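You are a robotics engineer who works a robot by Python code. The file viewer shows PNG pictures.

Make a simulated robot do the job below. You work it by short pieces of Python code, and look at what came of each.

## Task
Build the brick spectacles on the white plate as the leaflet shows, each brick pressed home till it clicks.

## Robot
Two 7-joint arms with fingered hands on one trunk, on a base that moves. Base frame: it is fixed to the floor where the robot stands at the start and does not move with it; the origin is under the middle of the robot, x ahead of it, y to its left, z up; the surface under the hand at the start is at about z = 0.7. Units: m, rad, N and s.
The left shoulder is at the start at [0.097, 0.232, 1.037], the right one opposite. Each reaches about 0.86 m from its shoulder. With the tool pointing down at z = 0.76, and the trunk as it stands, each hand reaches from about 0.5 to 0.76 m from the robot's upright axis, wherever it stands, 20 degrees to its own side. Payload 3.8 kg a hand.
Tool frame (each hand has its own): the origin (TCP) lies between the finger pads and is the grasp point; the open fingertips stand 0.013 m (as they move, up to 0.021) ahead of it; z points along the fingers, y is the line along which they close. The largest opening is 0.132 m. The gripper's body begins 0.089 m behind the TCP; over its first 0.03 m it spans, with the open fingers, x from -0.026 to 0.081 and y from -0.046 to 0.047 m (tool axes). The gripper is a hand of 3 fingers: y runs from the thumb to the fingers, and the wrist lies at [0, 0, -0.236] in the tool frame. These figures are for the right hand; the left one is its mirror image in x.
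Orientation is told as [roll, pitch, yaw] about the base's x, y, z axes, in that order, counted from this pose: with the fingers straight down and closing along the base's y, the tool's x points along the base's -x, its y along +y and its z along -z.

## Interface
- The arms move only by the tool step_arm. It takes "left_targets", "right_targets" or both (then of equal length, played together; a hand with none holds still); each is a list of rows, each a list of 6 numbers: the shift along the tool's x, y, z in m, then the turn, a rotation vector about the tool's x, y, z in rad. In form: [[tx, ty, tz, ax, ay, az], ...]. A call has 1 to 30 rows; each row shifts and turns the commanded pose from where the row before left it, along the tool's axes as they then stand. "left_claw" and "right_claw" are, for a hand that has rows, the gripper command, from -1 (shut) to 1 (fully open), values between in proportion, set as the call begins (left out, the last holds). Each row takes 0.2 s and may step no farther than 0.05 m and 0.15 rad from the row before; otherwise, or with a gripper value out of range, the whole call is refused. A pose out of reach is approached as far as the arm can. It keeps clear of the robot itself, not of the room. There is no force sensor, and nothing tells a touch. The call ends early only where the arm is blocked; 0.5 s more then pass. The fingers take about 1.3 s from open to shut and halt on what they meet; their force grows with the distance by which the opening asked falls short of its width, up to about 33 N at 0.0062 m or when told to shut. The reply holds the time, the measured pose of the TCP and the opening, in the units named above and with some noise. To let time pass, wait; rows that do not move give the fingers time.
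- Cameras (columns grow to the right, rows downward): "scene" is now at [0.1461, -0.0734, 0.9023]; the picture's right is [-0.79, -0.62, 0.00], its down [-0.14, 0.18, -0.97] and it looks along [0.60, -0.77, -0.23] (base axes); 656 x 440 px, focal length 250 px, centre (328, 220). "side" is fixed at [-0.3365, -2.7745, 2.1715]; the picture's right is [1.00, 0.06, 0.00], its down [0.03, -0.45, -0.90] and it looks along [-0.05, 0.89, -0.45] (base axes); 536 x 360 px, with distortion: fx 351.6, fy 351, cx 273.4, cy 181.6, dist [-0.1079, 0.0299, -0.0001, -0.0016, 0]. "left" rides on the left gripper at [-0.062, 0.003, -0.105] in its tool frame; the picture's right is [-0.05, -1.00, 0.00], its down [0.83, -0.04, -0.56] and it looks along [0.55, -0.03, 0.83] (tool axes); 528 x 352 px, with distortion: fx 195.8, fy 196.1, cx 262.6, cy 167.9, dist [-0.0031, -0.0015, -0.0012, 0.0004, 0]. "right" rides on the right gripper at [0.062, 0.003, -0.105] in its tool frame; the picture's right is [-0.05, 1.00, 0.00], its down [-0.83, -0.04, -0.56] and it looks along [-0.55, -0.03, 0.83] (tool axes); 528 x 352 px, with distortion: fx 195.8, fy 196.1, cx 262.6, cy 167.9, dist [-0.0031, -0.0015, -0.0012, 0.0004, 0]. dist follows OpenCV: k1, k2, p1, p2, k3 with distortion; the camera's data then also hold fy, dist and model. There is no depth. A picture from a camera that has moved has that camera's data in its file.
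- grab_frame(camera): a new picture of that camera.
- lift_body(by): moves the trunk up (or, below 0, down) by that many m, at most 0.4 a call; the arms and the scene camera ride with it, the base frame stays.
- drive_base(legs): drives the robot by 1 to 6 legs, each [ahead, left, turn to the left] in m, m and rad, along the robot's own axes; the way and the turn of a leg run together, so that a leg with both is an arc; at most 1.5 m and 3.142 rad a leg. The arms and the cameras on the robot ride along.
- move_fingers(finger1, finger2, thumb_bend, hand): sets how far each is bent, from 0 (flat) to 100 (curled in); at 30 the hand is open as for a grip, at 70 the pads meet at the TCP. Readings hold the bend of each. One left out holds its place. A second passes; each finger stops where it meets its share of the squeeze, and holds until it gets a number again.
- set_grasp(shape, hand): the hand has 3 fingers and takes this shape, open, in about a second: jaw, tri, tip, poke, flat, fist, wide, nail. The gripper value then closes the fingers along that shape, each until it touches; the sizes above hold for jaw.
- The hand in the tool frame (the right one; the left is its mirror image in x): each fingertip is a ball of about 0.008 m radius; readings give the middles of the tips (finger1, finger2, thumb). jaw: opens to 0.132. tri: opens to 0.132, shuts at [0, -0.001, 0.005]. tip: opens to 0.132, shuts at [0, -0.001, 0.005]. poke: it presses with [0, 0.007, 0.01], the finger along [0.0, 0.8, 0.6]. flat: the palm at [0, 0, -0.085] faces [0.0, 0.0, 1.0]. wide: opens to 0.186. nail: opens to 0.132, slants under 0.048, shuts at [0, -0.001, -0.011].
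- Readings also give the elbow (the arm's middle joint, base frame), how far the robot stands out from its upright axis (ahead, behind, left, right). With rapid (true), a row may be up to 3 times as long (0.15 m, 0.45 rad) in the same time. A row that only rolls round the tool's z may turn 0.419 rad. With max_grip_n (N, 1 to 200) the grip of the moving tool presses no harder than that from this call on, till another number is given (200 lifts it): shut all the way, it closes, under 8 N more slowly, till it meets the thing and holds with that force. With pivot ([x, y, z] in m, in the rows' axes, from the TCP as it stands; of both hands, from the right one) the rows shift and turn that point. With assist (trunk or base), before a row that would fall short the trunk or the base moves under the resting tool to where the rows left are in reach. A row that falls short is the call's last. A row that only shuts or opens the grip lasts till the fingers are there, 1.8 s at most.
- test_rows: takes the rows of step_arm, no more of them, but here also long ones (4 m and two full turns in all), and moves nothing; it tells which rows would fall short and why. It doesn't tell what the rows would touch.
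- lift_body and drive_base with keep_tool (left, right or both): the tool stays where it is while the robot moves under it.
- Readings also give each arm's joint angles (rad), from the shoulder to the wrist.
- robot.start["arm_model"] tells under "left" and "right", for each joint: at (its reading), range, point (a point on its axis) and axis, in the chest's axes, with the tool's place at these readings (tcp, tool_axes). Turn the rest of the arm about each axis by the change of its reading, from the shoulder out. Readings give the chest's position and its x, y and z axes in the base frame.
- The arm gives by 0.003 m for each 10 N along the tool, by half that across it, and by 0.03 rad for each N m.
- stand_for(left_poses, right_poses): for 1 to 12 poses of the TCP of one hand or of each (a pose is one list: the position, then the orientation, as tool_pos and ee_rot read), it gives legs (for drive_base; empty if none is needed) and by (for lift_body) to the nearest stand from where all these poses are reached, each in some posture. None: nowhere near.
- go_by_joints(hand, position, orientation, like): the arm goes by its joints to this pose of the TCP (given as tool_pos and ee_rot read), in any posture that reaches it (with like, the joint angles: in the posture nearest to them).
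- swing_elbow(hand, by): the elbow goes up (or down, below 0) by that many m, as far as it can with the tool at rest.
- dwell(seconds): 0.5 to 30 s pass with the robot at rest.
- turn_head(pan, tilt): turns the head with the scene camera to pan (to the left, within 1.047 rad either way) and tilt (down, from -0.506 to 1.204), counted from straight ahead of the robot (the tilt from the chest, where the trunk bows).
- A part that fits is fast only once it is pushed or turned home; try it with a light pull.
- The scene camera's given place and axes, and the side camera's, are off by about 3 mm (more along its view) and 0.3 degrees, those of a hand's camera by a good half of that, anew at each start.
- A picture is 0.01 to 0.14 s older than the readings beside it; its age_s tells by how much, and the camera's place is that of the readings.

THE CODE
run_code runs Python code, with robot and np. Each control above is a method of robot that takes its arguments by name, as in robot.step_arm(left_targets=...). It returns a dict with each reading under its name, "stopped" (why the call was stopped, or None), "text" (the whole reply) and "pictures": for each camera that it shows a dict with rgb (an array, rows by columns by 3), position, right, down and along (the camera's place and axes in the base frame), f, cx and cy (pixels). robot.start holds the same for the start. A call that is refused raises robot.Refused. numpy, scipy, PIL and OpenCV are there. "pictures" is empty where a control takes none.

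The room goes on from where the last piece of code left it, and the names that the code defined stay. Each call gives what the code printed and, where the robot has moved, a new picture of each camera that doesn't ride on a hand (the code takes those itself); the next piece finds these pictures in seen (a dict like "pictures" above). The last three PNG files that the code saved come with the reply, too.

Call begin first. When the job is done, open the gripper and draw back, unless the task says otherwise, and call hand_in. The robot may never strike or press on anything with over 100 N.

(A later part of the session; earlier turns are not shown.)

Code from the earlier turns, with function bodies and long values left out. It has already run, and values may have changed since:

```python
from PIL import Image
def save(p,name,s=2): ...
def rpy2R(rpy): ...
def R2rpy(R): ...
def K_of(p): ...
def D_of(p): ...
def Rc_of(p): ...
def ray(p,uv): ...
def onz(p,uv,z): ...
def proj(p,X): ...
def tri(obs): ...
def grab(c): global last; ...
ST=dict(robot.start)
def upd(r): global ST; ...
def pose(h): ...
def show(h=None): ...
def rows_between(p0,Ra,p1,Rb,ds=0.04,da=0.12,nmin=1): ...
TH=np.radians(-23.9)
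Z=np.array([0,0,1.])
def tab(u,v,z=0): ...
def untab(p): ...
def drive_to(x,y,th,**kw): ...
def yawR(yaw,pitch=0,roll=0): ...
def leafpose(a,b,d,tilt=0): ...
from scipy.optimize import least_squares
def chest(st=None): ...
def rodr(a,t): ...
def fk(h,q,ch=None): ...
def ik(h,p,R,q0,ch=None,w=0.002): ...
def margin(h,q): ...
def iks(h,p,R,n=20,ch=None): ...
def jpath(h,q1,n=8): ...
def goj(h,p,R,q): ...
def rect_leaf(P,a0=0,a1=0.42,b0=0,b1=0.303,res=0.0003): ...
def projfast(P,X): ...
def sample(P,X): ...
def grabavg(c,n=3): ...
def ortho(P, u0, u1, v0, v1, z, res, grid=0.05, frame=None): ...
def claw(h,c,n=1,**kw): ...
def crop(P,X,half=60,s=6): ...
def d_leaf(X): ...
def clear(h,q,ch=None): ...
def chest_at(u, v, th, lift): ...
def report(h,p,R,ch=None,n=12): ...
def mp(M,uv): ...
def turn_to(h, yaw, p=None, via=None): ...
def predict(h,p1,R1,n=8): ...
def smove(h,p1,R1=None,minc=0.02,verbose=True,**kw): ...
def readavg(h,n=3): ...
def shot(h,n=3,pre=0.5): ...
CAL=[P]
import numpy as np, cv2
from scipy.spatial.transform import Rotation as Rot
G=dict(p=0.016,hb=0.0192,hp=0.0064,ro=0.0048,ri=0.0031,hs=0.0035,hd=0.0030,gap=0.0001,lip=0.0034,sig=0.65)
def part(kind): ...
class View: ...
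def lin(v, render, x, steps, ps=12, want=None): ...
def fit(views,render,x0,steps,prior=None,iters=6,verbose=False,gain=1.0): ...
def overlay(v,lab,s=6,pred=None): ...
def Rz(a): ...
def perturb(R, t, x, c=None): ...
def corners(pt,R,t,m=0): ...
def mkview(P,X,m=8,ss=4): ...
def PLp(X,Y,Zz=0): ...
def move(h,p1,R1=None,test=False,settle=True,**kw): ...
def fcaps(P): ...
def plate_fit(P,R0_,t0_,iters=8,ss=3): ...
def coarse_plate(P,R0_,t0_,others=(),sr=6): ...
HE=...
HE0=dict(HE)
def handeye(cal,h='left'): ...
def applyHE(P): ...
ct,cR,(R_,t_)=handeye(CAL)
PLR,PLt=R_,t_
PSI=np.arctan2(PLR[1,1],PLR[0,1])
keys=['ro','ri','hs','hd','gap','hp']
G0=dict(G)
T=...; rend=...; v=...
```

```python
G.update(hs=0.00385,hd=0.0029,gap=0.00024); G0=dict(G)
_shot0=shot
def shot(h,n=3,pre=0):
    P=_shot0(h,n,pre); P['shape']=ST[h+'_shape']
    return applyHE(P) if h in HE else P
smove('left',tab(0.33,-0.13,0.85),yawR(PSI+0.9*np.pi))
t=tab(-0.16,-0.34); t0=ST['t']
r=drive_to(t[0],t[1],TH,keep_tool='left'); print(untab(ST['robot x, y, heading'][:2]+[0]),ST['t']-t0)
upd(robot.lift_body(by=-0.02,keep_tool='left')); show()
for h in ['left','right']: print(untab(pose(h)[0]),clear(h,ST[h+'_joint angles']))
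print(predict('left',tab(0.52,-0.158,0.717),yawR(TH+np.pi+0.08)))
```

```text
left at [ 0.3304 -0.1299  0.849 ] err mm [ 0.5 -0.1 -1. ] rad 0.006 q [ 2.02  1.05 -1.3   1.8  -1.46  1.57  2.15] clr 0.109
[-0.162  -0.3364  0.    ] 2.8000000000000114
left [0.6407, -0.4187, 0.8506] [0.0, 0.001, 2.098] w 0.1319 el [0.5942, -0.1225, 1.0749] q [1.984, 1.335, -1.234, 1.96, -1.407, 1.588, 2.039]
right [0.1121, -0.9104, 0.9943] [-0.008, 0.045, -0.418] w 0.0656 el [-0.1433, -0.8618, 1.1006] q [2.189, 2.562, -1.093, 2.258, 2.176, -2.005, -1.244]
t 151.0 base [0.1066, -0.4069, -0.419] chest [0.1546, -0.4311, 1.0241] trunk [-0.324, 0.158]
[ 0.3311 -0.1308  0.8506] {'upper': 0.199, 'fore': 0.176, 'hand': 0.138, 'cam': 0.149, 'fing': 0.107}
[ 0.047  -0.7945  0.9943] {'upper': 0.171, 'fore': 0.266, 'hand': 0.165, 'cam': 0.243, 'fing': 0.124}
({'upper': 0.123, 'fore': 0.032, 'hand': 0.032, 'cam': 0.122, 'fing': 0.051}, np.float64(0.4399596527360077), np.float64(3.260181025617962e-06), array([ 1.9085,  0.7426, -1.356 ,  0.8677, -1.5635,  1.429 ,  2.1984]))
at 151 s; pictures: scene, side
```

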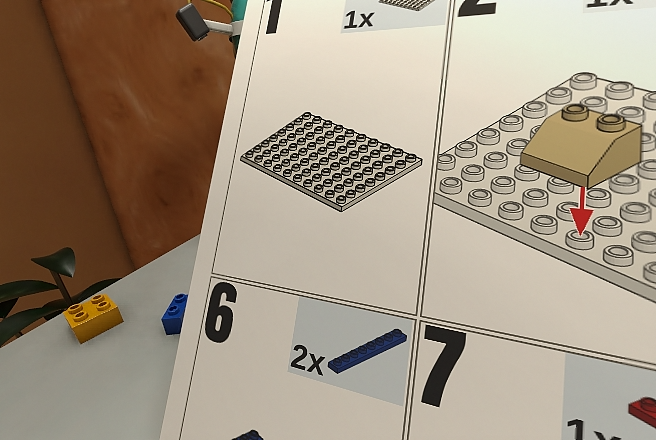

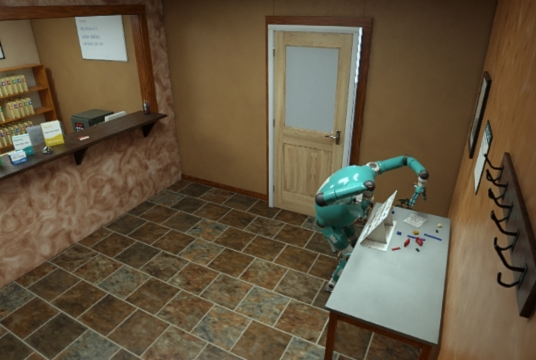

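```python
print('head to leaflet',d_leaf(seen['scene']['position'][None]))
def grip_to(h,w,wait=1.0,**kw):
    r=claw(h,np.clip(w/0.066-1,-1,1),**kw)
    if wait: upd(robot.dwell(seconds=wait))
    return r
grip_to('left',0.06)
TZ=PLt[2]
smove('left',tab(0.50,-0.158,0.77),yawR(TH+np.pi+0.08))
P=shot('left'); save(P,'left.png',2)
a,M=crop(P,tab(0.52,-0.158,0.71),40,12); Image.fromarray(a).save('c.png'); print(M)
```

```text
head to leaflet [0.0897]
left at [ 0.4993 -0.1592  0.7703] err mm [-1.1 -0.8  0.3] rad 0.005 q [ 1.96  0.86 -1.32  1.09 -1.56  1.52  2.31] clr 0.053
[[   12.      0.  -2634.5]
 [    0.     12.  -1254.5]]
at 158 s; pictures: scene, side, left.png, c.png
```

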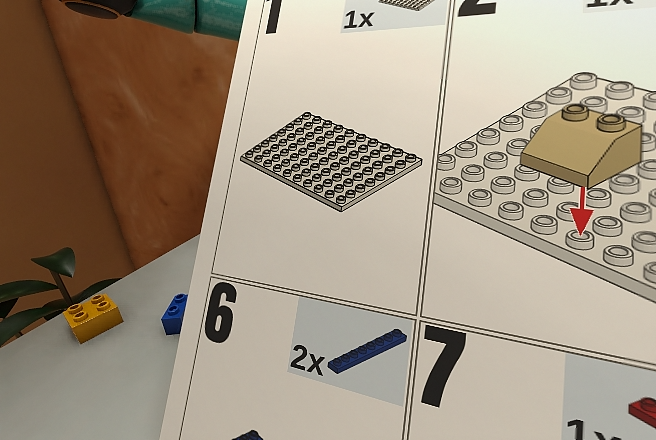

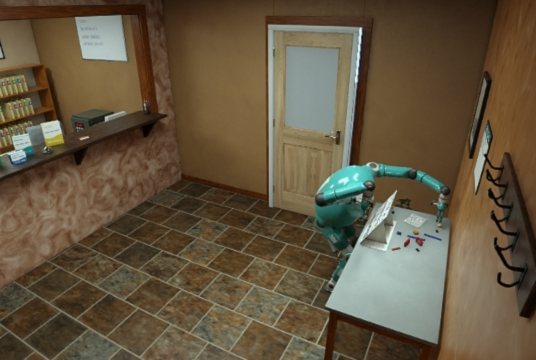

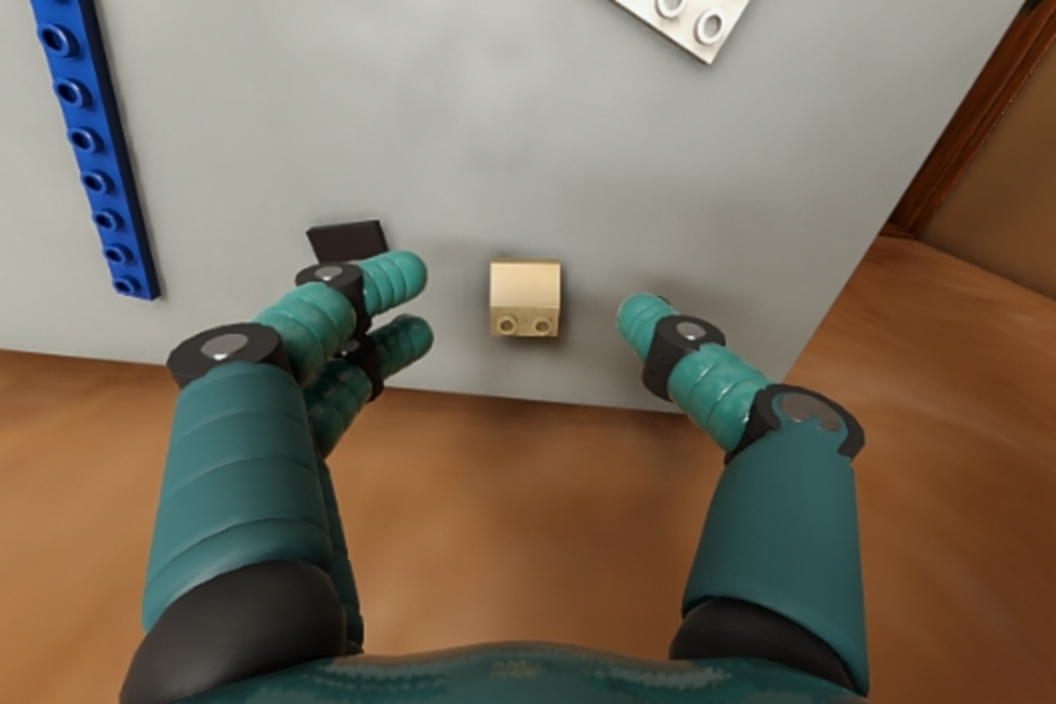

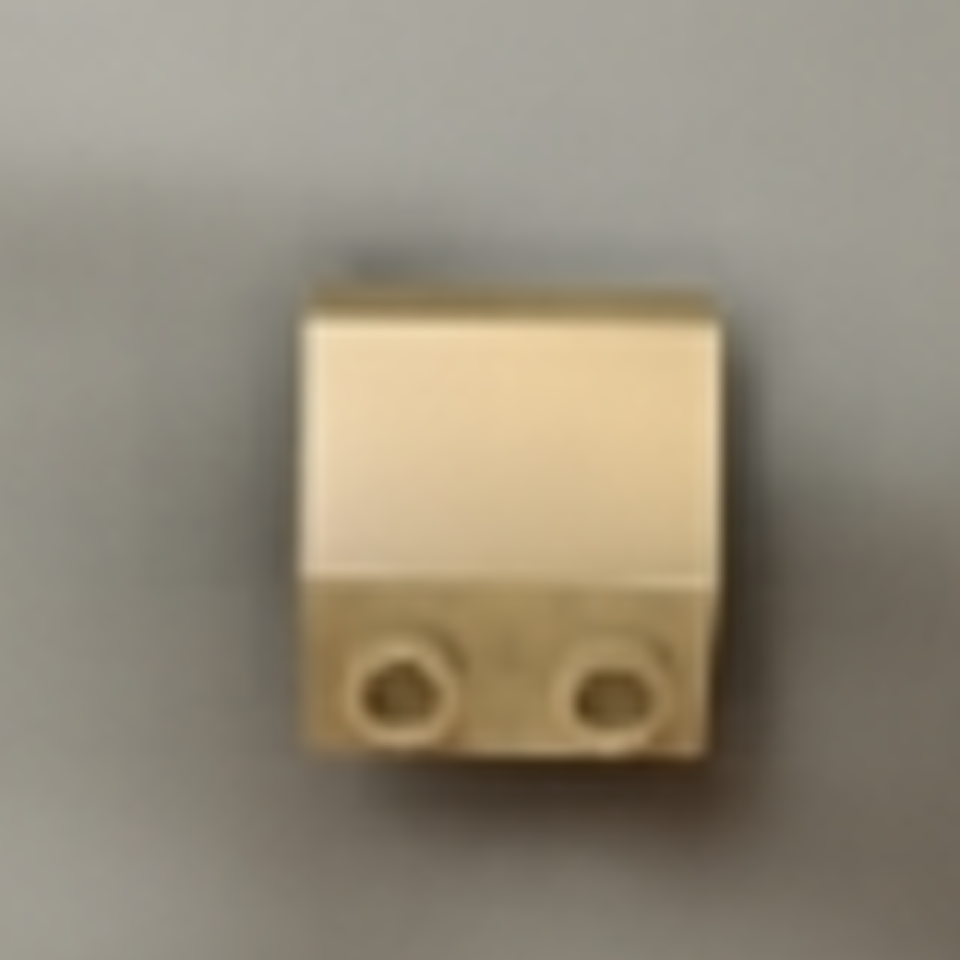

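```python
src=open('vis.py').read().replace("cv2.GaussianBlur(c,(5,5),G['sig'])","cv2.GaussianBlur(c,(0,0),float(np.hypot(G['sig'],getattr(s,'xb',0))))")
src=src.replace("def lin(v,render,x,steps,ps=12,want=None):","def lin(v,render,x,steps,ps=12,want=None):\n    ps=getattr(v,'ps',ps)")
Gk=dict(G); open('vis.py','w').write(src); exec(src,globals()); G.update(Gk)
import copy
def blurred(v,xb):
    w=copy.copy(v); w.xb=xb; w.img=cv2.GaussianBlur(v.img,(0,0),xb); w.ps=20; w.mask=cv2.erode(v.mask,np.ones((3,3))); return w
def colmask(img,col):
    r,g,b=[img[...,i].astype(float) for i in range(3)]; s=r+g+b+30
    return {'tan':((r-b)/s>0.075)&(g>0.75*r),'yellow':(r-b)/s>0.22,'red':(r-g)/s>0.13,'blue':(b-r)/s>0.06,'black':(np.maximum(np.maximum(r,g),b)<75)}[col]
def hullpts(pt):
    a,b,h=pt['a'],pt['b'],pt['h']
    X=[[i*a,j*b,0] for i in(-1,1) for j in(-1,1)]
    X+=[[i*a,j*b,h] for i in(-1,1) for j in(-1,1)] if pt['kind']!='slope' else [[i*a,y,z] for i in(-1,1) for y,z in((-b,G['lip']),(0,h),(b,h))]
    return np.array(X)
from scipy.optimize import minimize
def coarse_piece(P,pt,col,R0_,t0_,m=0.02):
    v=mkview(P,corners(pt,R0_,t0_,m),ss=1); v.capsule_mask(fcaps(P),1); mk=colmask(v.img,col)&(v.mask>0)
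    n,cc,st,cen=cv2.connectedComponentsWithStats(mk.astype(np.uint8)); c0=proj(P,t0_+R0_[:,2]*pt['h']/2)[0]-v.roi[:2]
    k=1+np.argmin([np.linalg.norm(cen[i]-c0)+(1000 if st[i,4]<25 else 0) for i in range(1,n)]); mk=cv2.morphologyEx((cc==k).astype(np.uint8),cv2.MORPH_CLOSE,np.ones((3,3)))
    s=4; mk=cv2.resize(mk,None,fx=s,fy=s,interpolation=cv2.INTER_NEAREST); ok=cv2.resize(v.mask,None,fx=s,fy=s,interpolation=cv2.INTER_NEAREST)>0; X=hullpts(pt)
    def cost(x):
        R,t=perturb(R0_,t0_,[x[0],x[1],0,0,0,x[2]]); uv=(projfast(P,X@R.T+t)-v.roi[:2]+0.5)*s-0.5; im=np.zeros_like(mk)
        cv2.fillConvexPoly(im,cv2.convexHull((uv*16).astype(np.int32)),1,shift=4); return ((im!=mk)&ok).sum()/mk.sum()
    d=onz(P,cen[k]+v.roi[:2],t0_[2]+pt['h']/2)-t0_; d=R0_.T@d*1000
    best=min([minimize(cost,[d[0],d[1],a],method='Nelder-Mead',options=dict(initial_simplex=np.array([d[0],d[1],a])+np.vstack([np.zeros(3),np.diag([2,2,5])]),xatol=0.1,fatol=1e-3)) for a in(-8,0,8)],key=lambda r:r.fun)
    x=best.x; return perturb(R0_,t0_,[x[0],x[1],0,0,0,x[2]]),best.fun
def fine_piece(P,pt,R0_,t0_,prior,static=(),xb=1.5,iters=6,m=12):
    v=mkview(P,corners(pt,R0_,t0_),ss=4,m=m); v.capsule_mask(fcaps(P),1)
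    zb,lab=v.cast(list(static)) if len(static) else (None,None)
    def rend(v,x): return v.cast([(0,pt,*perturb(R0_,t0_,x))],zb,lab)[1]
    L=max(pt['a'],pt['b']); steps=np.array([0.25,0.25,0.3,1.2,np.degrees(0.0003/L)*1.2,np.degrees(0.0003/L)])
    x=np.zeros(6); prior=np.array(prior,float)
    def run(v,x,it,k):
        xx,sd,cs_,outs=fit([v],lambda v,d:rend(v,d),x,steps*k,prior=prior,iters=it,gain=1.3,mean=np.zeros(6)); return xx,sd,cs_,outs
    if xb: x,sd,cs_,outs=run(blurred(v,xb),x,5,2)
    x,sd,cs_,outs=run(v,x,iters,1)
    return dict(T=perturb(R0_,t0_,x),x=x,sd=sd,cost=cs_[0],v=v,lab=rend(v,x),pred=outs[0][0])
src=src.replace("verbose=False,gain=1.0):","verbose=False,gain=1.0,mean=None):\n    mean=np.array(x0,float) if mean is None else mean").replace("Pm@(x-x0)","Pm@(x-mean)")
open('vis.py','w').write(src); exec(src,globals()); G.update(Gk)
def showfit(F,name='o.png',s=None):
    v=F['v']; s=s or max(4,int(700/max(v.img.shape[:2]))//4*4); Image.fromarray(np.hstack(overlay(v,F['lab'],s))).save(name)
def yaw_of(R): return np.arctan2(R[1,0],R[0,0])
T,c=coarse_piece(P,part('slope'),'tan',Rz(TH-np.pi/2+0.08),tab(0.52,-0.158,TZ)); print(c,untab(T[1]),np.degrees(yaw_of(T[0])-TH))
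for lip in [0.0034,0.0045,0.0055,0.0064,0.0075]:
    G['lip']=lip; F=fine_piece(P,part('slope'),*T,prior=[5,5,1,0.2,0.2,10]); print(lip,np.round(F['x'],2),np.round(F['sd'],2),F['cost'])
    if lip==0.0055: showfit(F)
```

```text
0.22881844380403457 [ 0.522  -0.1548  0.7023] -82.26404191580399
0.0034 [ 0.99  0.81 -1.42  0.14  0.   -0.6 ] [0.06 0.24 0.37 0.06 0.02 0.34] 2.977
0.0045 [ 1.01  1.36 -2.11  0.06  0.01 -0.44] [0.05 0.12 0.26 0.05 0.02 0.23] 2.889
0.0055 [ 0.9   0.49 -0.92  0.09  0.02 -0.78] [0.05 0.11 0.23 0.06 0.02 0.19] 2.816
0.0064 [ 0.81 -0.34  0.22  0.02  0.02 -1.1 ] [0.03 0.09 0.17 0.03 0.02 0.14] 2.763
0.0075 [ 0.73 -1.16  1.31  0.01  0.01 -1.37] [0.03 0.08 0.16 0.04 0.03 0.14] 2.731
at 158 s; pictures: o.png
```

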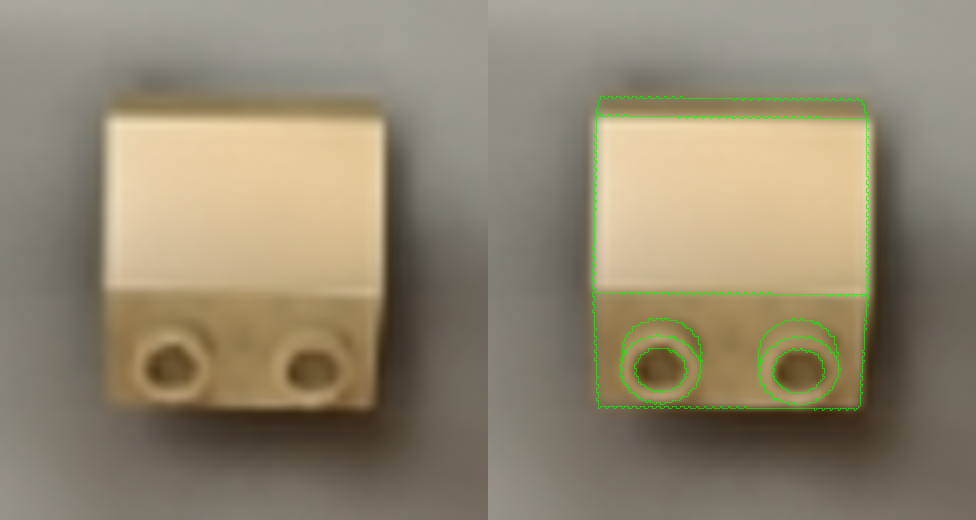

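```python
def anchor(P,T):
    # re-express the camera so that the fitted plate pose T coincides with the nominal plate pose
    Q=dict(P); Rr=PLR@T[0].T; Q['position']=PLt+Rr@(P['position']-T[1]); Q['right'],Q['down'],Q['along']=(Rr@Rc_of(P)).T
    ct,cR=HE[P['hand']]; Q['tR']=Rc_of(Q)@cR.T; Q['tp']=Q['position']-Q['tR']@ct; return Q
CA=[anchor(P_,P_['T']) for P_ in CAL]
src=src.replace("n=np.array([0,-(h-G['lip']),b]);n/=np.linalg.norm(n); N.append(tuple(n)); D.append(n[2]*h)","n=np.array([0,-(h-G['lip']),b+G.get('sy',0)]);n/=np.linalg.norm(n); N.append(tuple(n)); D.append(n[2]*h+n[1]*G.get('sy',0))")
Gk=dict(G); open('vis.py','w').write(src); exec(src,globals()); G.update(Gk); G['lip']=0.0064; G['sy']=0.0
Ts=perturb(*T,[0.8,-0.3,0,0,0,-1.1]); vs=[]
for i in [1,2,7,10]:
    v=mkview(CA[i],corners(part('slope'),*Ts),m=12); v.capsule_mask(fcaps(CA[i]),1); vs.append(v)
G0=dict(G); keys=['lip','sy','hb','gap']
def rend(v,x):
    for k,d in zip(keys,x[6:]): G[k]=G0[k]+d*1e-3
    l=v.cast([(0,part('slope'),*perturb(*Ts,x[:6]))])[1]; G.update(G0); return l
st=np.array([.3,.3,.3,1,1,1,.4,.4,.4,.2]); pr=[5,5,1,.05,.05,5,3,3,1,.3]
x,sd,cs_,outs=fit([blurred(v,1.5) for v in vs],rend,np.zeros(10),st*2,prior=pr,iters=5,gain=1.3)
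x,sd,cs_,outs=fit(vs,rend,x,st,prior=pr,iters=10,gain=1.4,mean=np.zeros(10)); print(np.round(x,2),np.round(sd,2),cs_)
def sheet(ims,w=1500):
    rows=[];cur=[]
    for im in ims:
        if cur and sum(c.shape[1] for c in cur)+im.shape[1]>w: rows.append(cur); cur=[]
        cur.append(im)
    rows.append(cur); H=sum(max(c.shape[0] for c in r) for r in rows); W=max(sum(c.shape[1] for c in r) for r in rows); o=np.zeros((H,W,3),np.uint8); y=0
    for r in rows:
        xx=0
        for c in r: o[y:y+c.shape[0],xx:xx+c.shape[1]]=c; xx+=c.shape[1]
        y+=max(c.shape[0] for c in r)
    return Image.fromarray(o)
sheet([overlay(v,rend(v,x),8)[1] for v in vs]).save('o.png')
```

```text
[-1.64  0.42 -0.29  0.01  0.   -0.2   0.78  0.06  0.13  0.01] [0.02 0.03 0.04 0.01 0.01 0.06 0.04 0.05 0.04 0.02] [np.float64(3.05), np.float64(3.101), np.float64(2.757), np.float64(2.593)]
at 158 s; pictures: o.png
```

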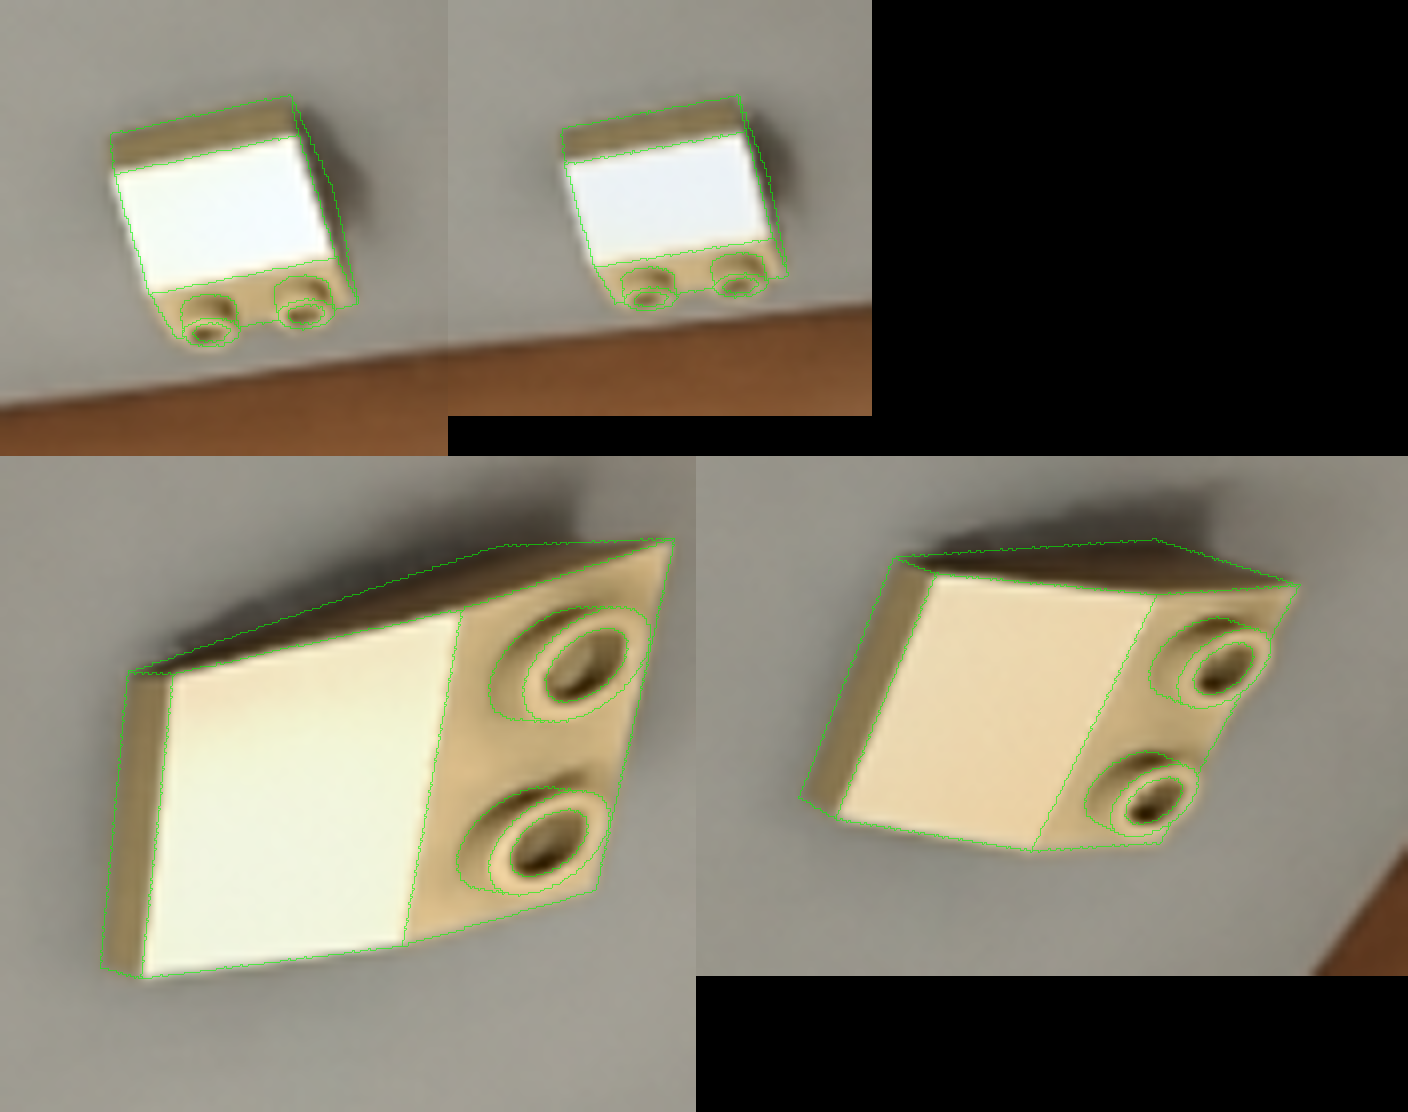

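```python
G.update(lip=0.0071,sy=0.0)
def ballview(P,s=10,half=22,r=0.008,ft=None):
    ims=[]
    for f in (P['ft'] if ft is None else ft):
        c=P['tp']+P['tR']@f; a,M=crop(P,c,half,s); d=c-P['position']; L=np.linalg.norm(d); d/=L; e1=np.cross(d,Z+0.1); e1/=np.linalg.norm(e1); e2=np.cross(d,e1)
        th=np.linspace(0,2*np.pi,40); X=c-d*r*r/L+r*np.sqrt(1-r*r/L/L)*(np.cos(th)[:,None]*e1+np.sin(th)[:,None]*e2)
        for q in mp(M,proj(P,X)): cv2.circle(a,(int(q[0]),int(q[1])),1,(255,0,0),-1)
        ims.append(a)
    return ims
ftm=np.mean([c['ft'] for c in CAL],0); print(ftm, np.std([c['ft'] for c in CAL],0)); print(P['ft'],P['w'])
sheet(ballview(CA[3],ft=ftm)+ballview(P),1400).save('o.png')
```

```text
[[-0.0113  0.0737  0.0049]
 [ 0.0119  0.0737  0.0055]
 [ 0.0005 -0.0755  0.003 ]] [[0. 0. 0.]
 [0. 0. 0.]
 [0. 0. 0.]]
[[-0.0124  0.0372  0.0051]
 [ 0.0119  0.0376  0.0053]
 [ 0.0008 -0.0395  0.0042]] 0.0603
at 158 s; pictures: o.png
```

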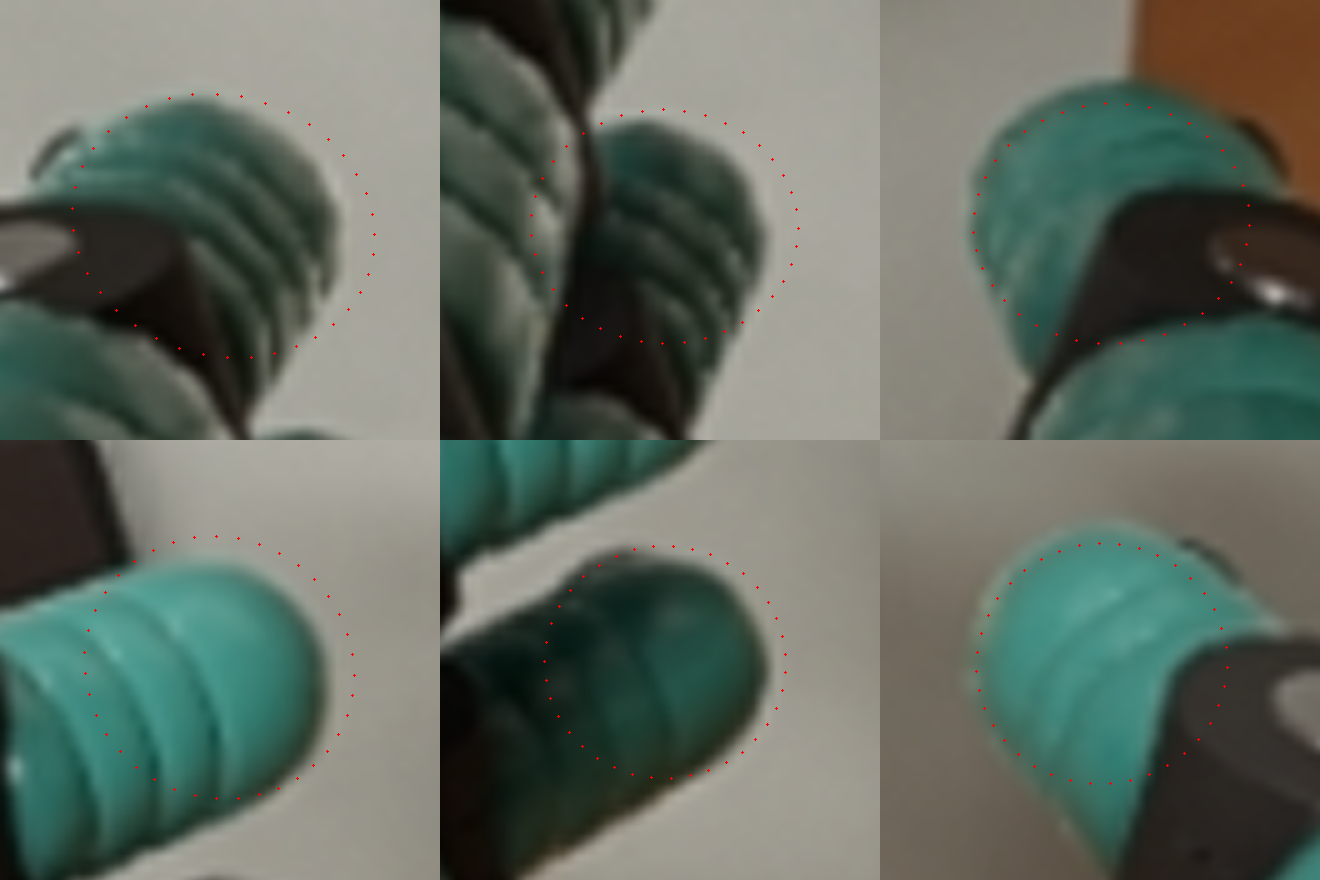

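```python
ct,cR=HE['left']; HE['left']=(ct+[0,-0.0003,0.0021],cR); PLt=PLt-[0,0,0.0021]; TZ=PLt[2]; print(TZ)
CA=[anchor(P_,P_['T']) for P_ in CAL]
applyHE(P); SL=part('slope')
F=fine_piece(P,SL,Ts[0],Ts[1]-0.0021*Z,prior=[5,5,0.7,0.2,0.2,10]); print(F['x'],F['cost']); Ts=F['T']
def toolR_for(Rp,k):
    # tool pointing down; its x axis along the part's +x turned by k quarter turns
    a=yaw_of(Rp)+k*np.pi/2; x=np.array([np.cos(a),np.sin(a),0]); z=-Z; return np.stack([x,np.cross(z,x),z],1)
Rg=toolR_for(Ts[0],1); print(R2rpy(Rg),R2rpy(pose('left')[1]))
pg=Ts[1]+Ts[0]@[0,0.0015,0]; pg[2]=TZ+0.0145+0.005
grip_to('left',0.05)
smove('left',pg+0.03*Z,Rg,ds=0.02)
smove('left',pg+0.004*Z,Rg,ds=0.01)
P=shot('left')
F=fine_piece(P,SL,*Ts,prior=[5,5,1,0.3,0.3,10]); print(F['x'],F['sd'],F['cost']); showfit(F)
def in_tool(P,T): return P['tR'].T@T[0],P['tR'].T@(T[1]-P['tp'])
Rr,tr=in_tool(P,F['T']); print(tr*1000,Rr); save(P,'left.png')
```

```text
0.7002143828462452
[-0.3442 -0.5827  0.9663 -0.0199  0.0164 -0.155 ] 2.722
[0.     0.     2.8376] [-0.004  0.002  2.805]
left at [ 0.5229 -0.1537  0.7494] err mm [ 0.8  1.2 -0.3] rad 0.002 q [ 1.94  0.77 -1.32  0.88 -1.56  1.48  2.23] clr 0.03
left at [ 0.5229 -0.1556  0.723 ] err mm [ 0.  -0.5 -0.7] rad 0.009 q [ 1.91  0.74 -1.33  0.85 -1.57  1.45  2.21] clr 0.029
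[ 0.3901 -0.3804  0.0822 -0.0018  0.0112 -1.9185] [0.0793 0.0822 0.1289 0.0112 0.0158 0.323 ] 1.794
[-1.4617  0.285  22.8115] [[-0.0329  0.9995 -0.0036]
 [ 0.9994  0.0329  0.0055]
 [ 0.0056 -0.0034 -1.    ]]
at 164 s; pictures: scene, side, o.png, left.png
```

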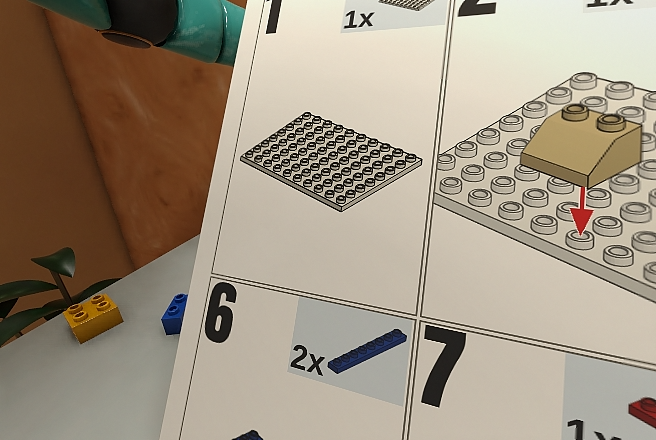

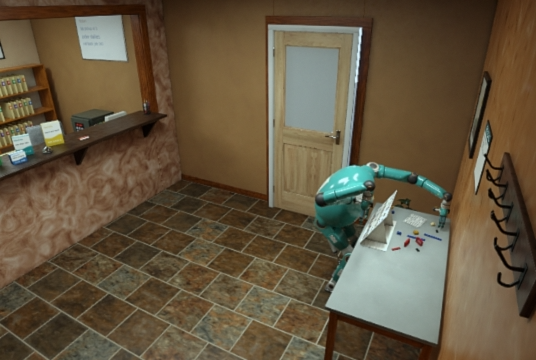

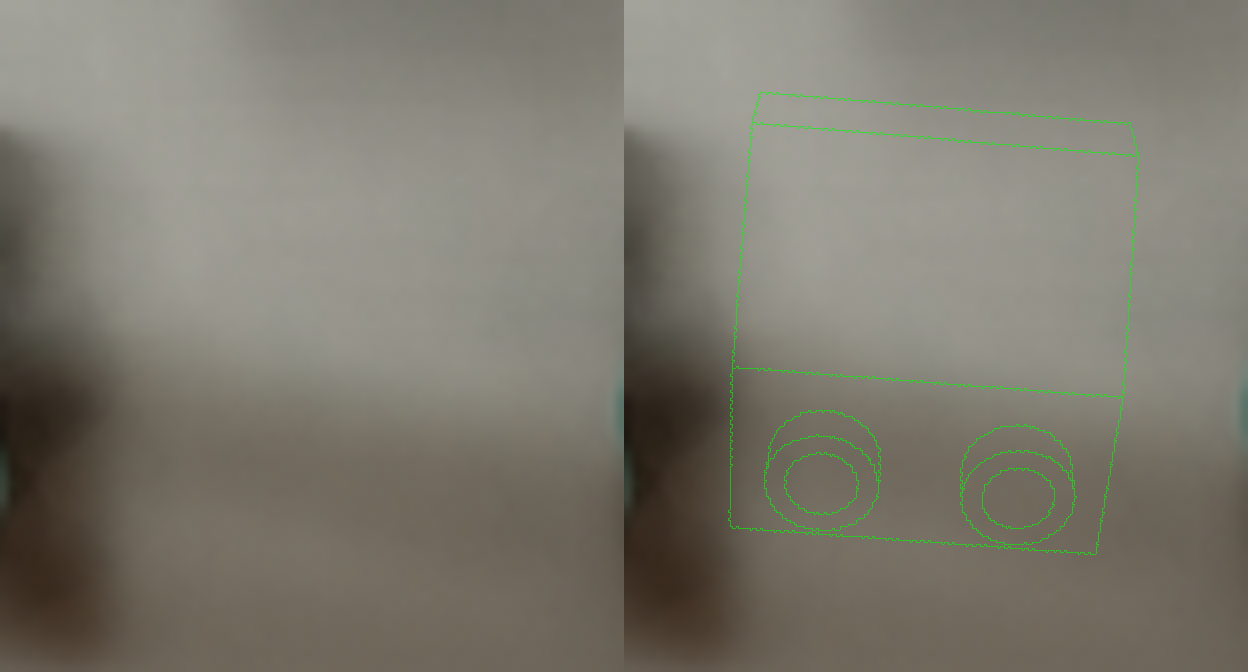

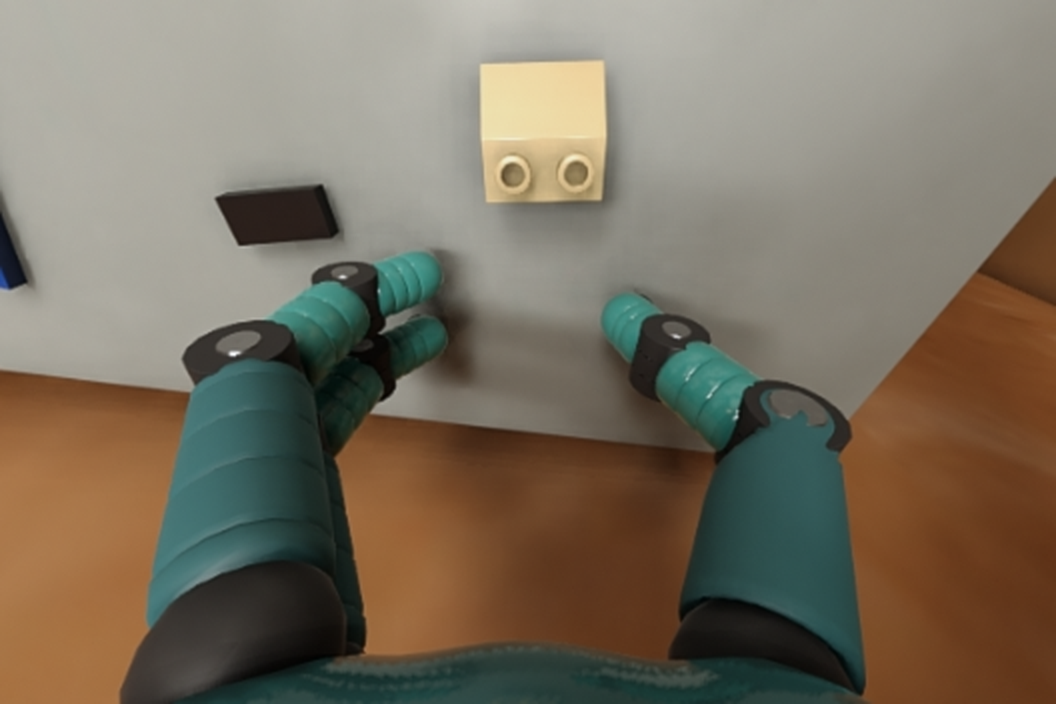

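```python
print('slope top back edge',[untab(x) for x in onz(P,np.array([(486,201),(602,200)])/2,TZ+0.0192)])
print('slope top front edge',[untab(x) for x in onz(P,np.array([(481,139),(606,137)])/2,TZ+0.0192)])
print('lip',[untab(x) for x in onz(P,np.array([(480,65),(604,61)])/2,TZ+0.0071)])
print('tile',[untab(x) for x in onz(P,np.array([(217,197),(313,190),(329,237),(238,245)])/2,TZ+0.0064)])
print('cam',untab(P['position']),untab(P['tp']),P['ps'])
print(untab(Ts[1]))
P2=shot('left'); save(P2,'left.png')
```

```text
slope top back edge [array([ 0.4882, -0.1709,  0.7194]), array([ 0.4827, -0.1396,  0.7194])]
slope top front edge [array([ 0.4732, -0.1739,  0.7194]), array([ 0.4675, -0.1428,  0.7194])]
lip [array([ 0.4579, -0.1769,  0.7073]), array([ 0.4518, -0.1458,  0.7073])]
tile [array([ 0.5043, -0.253 ,  0.7066]), array([ 0.4973, -0.2236,  0.7066]), array([ 0.5115, -0.2204,  0.7066]), array([ 0.5193, -0.2502,  0.7066])]
cam [ 0.4581 -0.1649  0.8294] [ 0.5223 -0.1552  0.7241] [[ 0.8063 -0.5186  0.7231]
 [ 0.8053 -0.5185  0.7245]
 [ 0.8054 -0.5185  0.7246]]
[ 0.5212 -0.1554  0.7012]
at 165 s; pictures: scene, side, left.png
```

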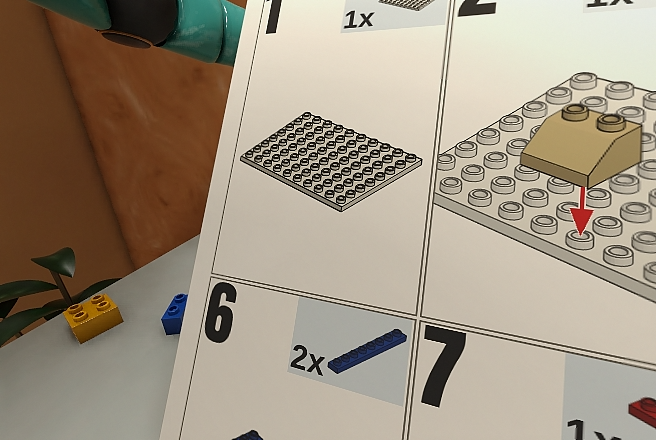

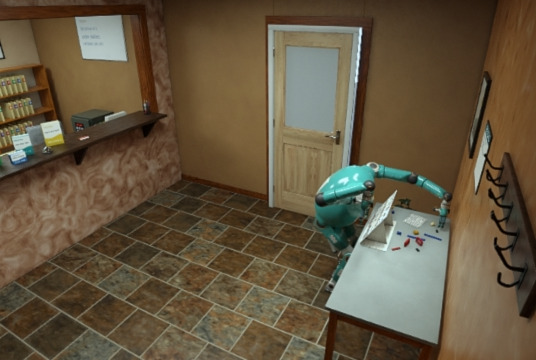

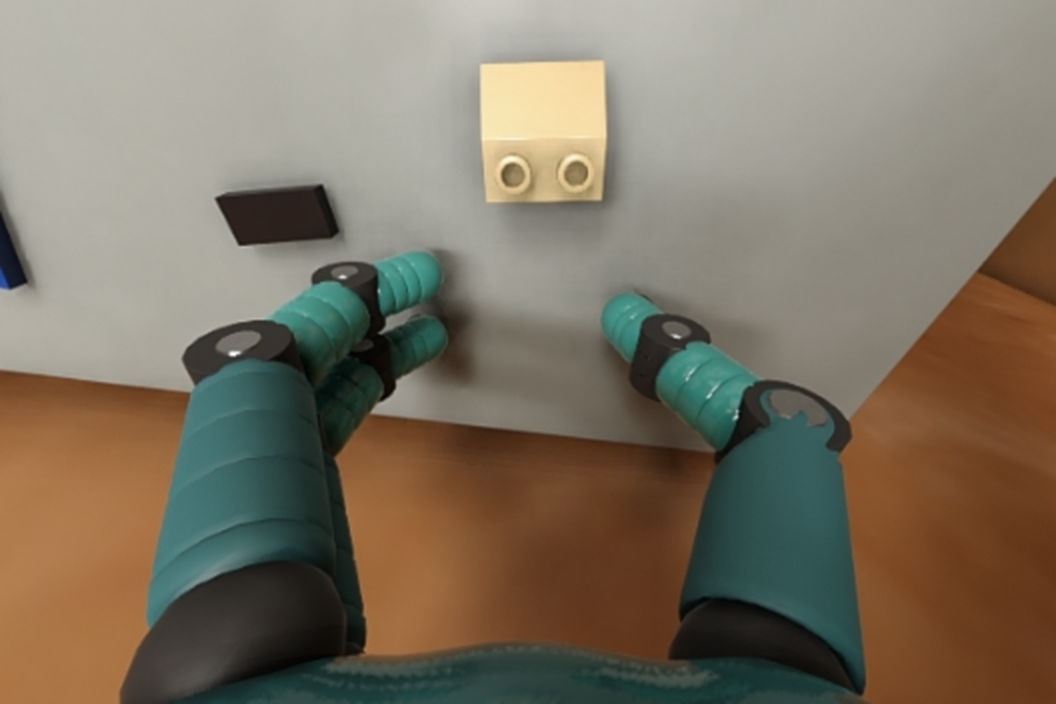

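```python
T,c=coarse_piece(P2,SL,'tan',Rz(TH-np.pi/2+0.18),tab(0.47,-0.158,TZ)); F=fine_piece(P2,SL,*T,prior=[5,5,1,0.3,0.3,10]); Ts=F['T']; print(c,F['x'],F['cost'],untab(Ts[1]),np.degrees(yaw_of(Ts[0])-TH))
p,R=pose('left'); smove('left',p+0.03*Z,R,ds=0.01)
Rg=toolR_for(Ts[0],1); pg=Ts[1]+Ts[0]@[0,0.0015,0]; pg[2]=TZ+0.0145+0.005
smove('left',pg+0.03*Z,Rg,ds=0.015)
P=shot('left'); F=fine_piece(P,SL,*Ts,prior=[5,5,1,0.3,0.3,10]); print(F['x'],F['sd'],F['cost']); showfit(F); save(P,'left.png')
```

```text
0.034871736142922584 [ 0.3372 -0.1228  0.707   0.1067  0.0219 -0.0794] 2.591 [ 0.4697 -0.1587  0.7009] -78.91360511045536
left at [ 0.5225 -0.156   0.7534] err mm [ 0.2 -0.8 -1.1] rad 0.0 q [ 1.95  0.77 -1.32  0.88 -1.56  1.5   2.23] clr 0.029
left at [ 0.4711 -0.1574  0.7489] err mm [ 0.3  0.9 -0.8] rad 0.004 q [ 1.92  0.94 -1.35  1.27 -1.56  1.46  2.53] clr 0.081
[ 0.4426  0.2366 -1.3834 -0.0848  0.0255 -0.0107] [0.0233 0.0453 0.0888 0.1334 0.0789 0.0858] 2.613
at 170 s; pictures: scene, side, o.png, left.png
```

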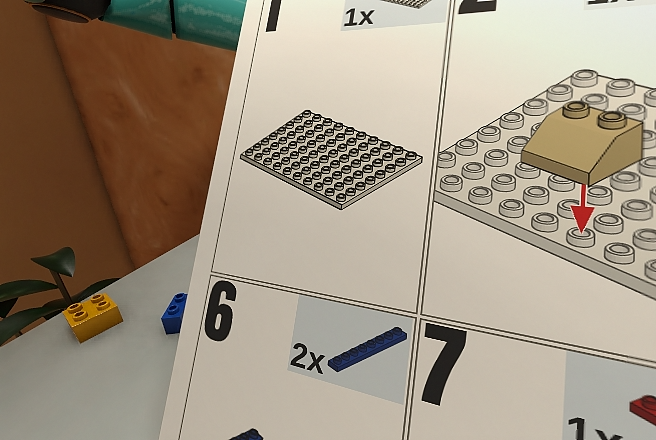

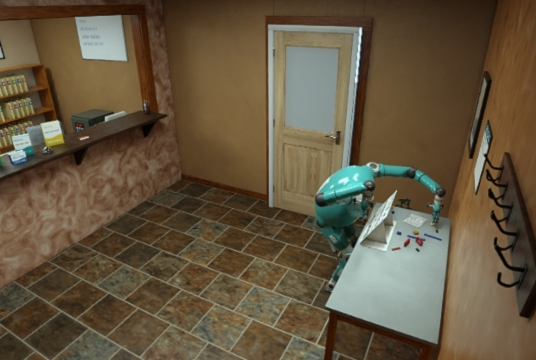

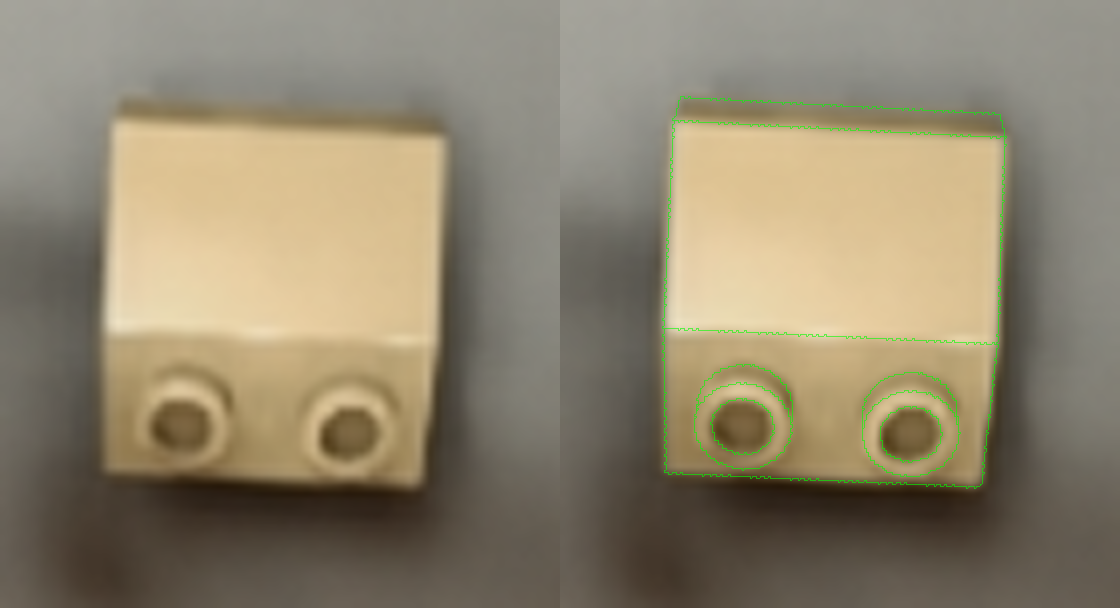

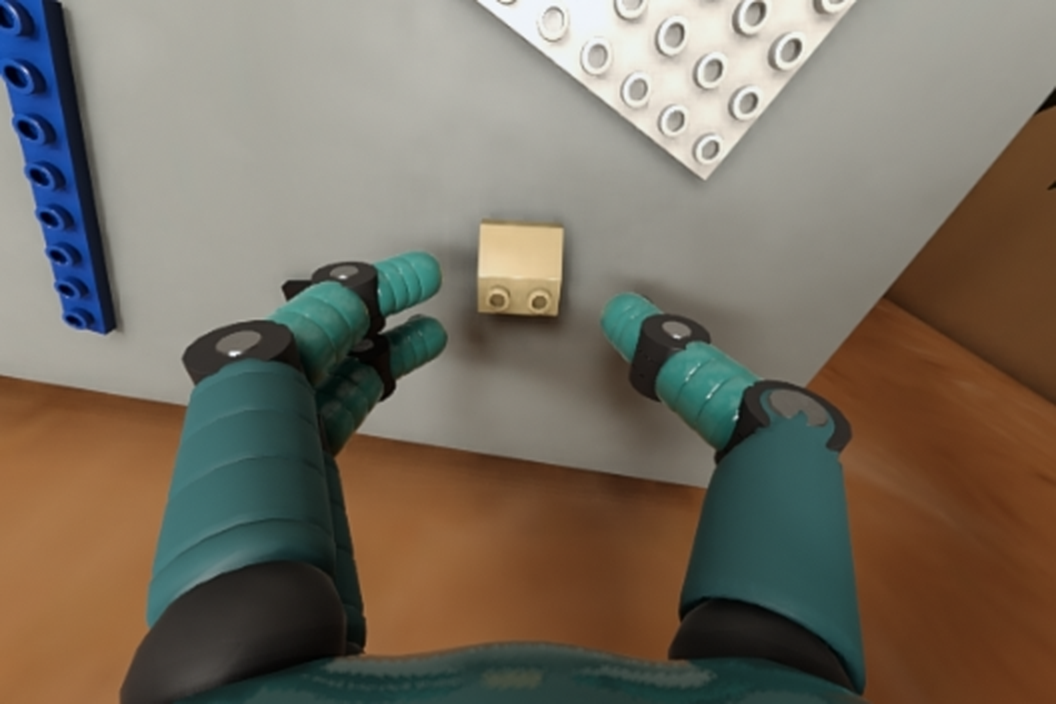

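```python
def delta(h,P,p1,R1,ds=0.01,da=0.08,settle=0.5,nmin=1,**kw):
    # shift the commanded pose by what picture P says is missing
    rows=rows_between(P['tp'],P['tR'],np.array(p1,float),R1,ds,da,nmin)
    r=upd(robot.step_arm(**{h+'_targets':rows},**kw))
    if settle: upd(robot.dwell(seconds=settle))
    return r
def rel(h,d,ds=0.01,settle=0.5,nmin=1,**kw):
    p,R=pose(h); return delta(h,dict(tp=p,tR=R),p+np.array(d,float),R,ds,settle=settle,nmin=nmin,**kw)
def desc(P,T):
    Rr,tr=in_tool(P,T); Rn=np.round(Rr); e=np.degrees(Rot.from_matrix(Rr@Rn.T).as_rotvec())
    return 'in tool mm %s rot about tool axes deg %s'%(np.round(tr*1000,2),np.round(e,2))
Ts=F['T']; Rg=toolR_for(Ts[0],1); pg=Ts[1]+Ts[0]@[0,0.0015,0.0195]
delta('left',P,pg,Rg)
P=shot('left'); F=fine_piece(P,SL,*Ts,prior=[5,5,1.5,0.3,0.3,10]); print(F['x'],F['sd'],F['cost']); showfit(F); save(P,'left.png'); print(desc(P,F['T']),P['ps'])
```

```text
[-0.1521 -0.648   0.3339 -0.1112  0.0366 -0.283 ] [0.0258 0.0499 0.0729 0.1435 0.0862 0.0865] 2.547
in tool mm [-1.64 -0.81 19.33] rot about tool axes deg [-0.03  0.03  0.41] [[ 0.7571 -0.5018  0.7192]
 [ 0.7571 -0.5018  0.7192]
 [ 0.7571 -0.5018  0.7192]]
at 173 s; pictures: scene, side, o.png, left.png
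```

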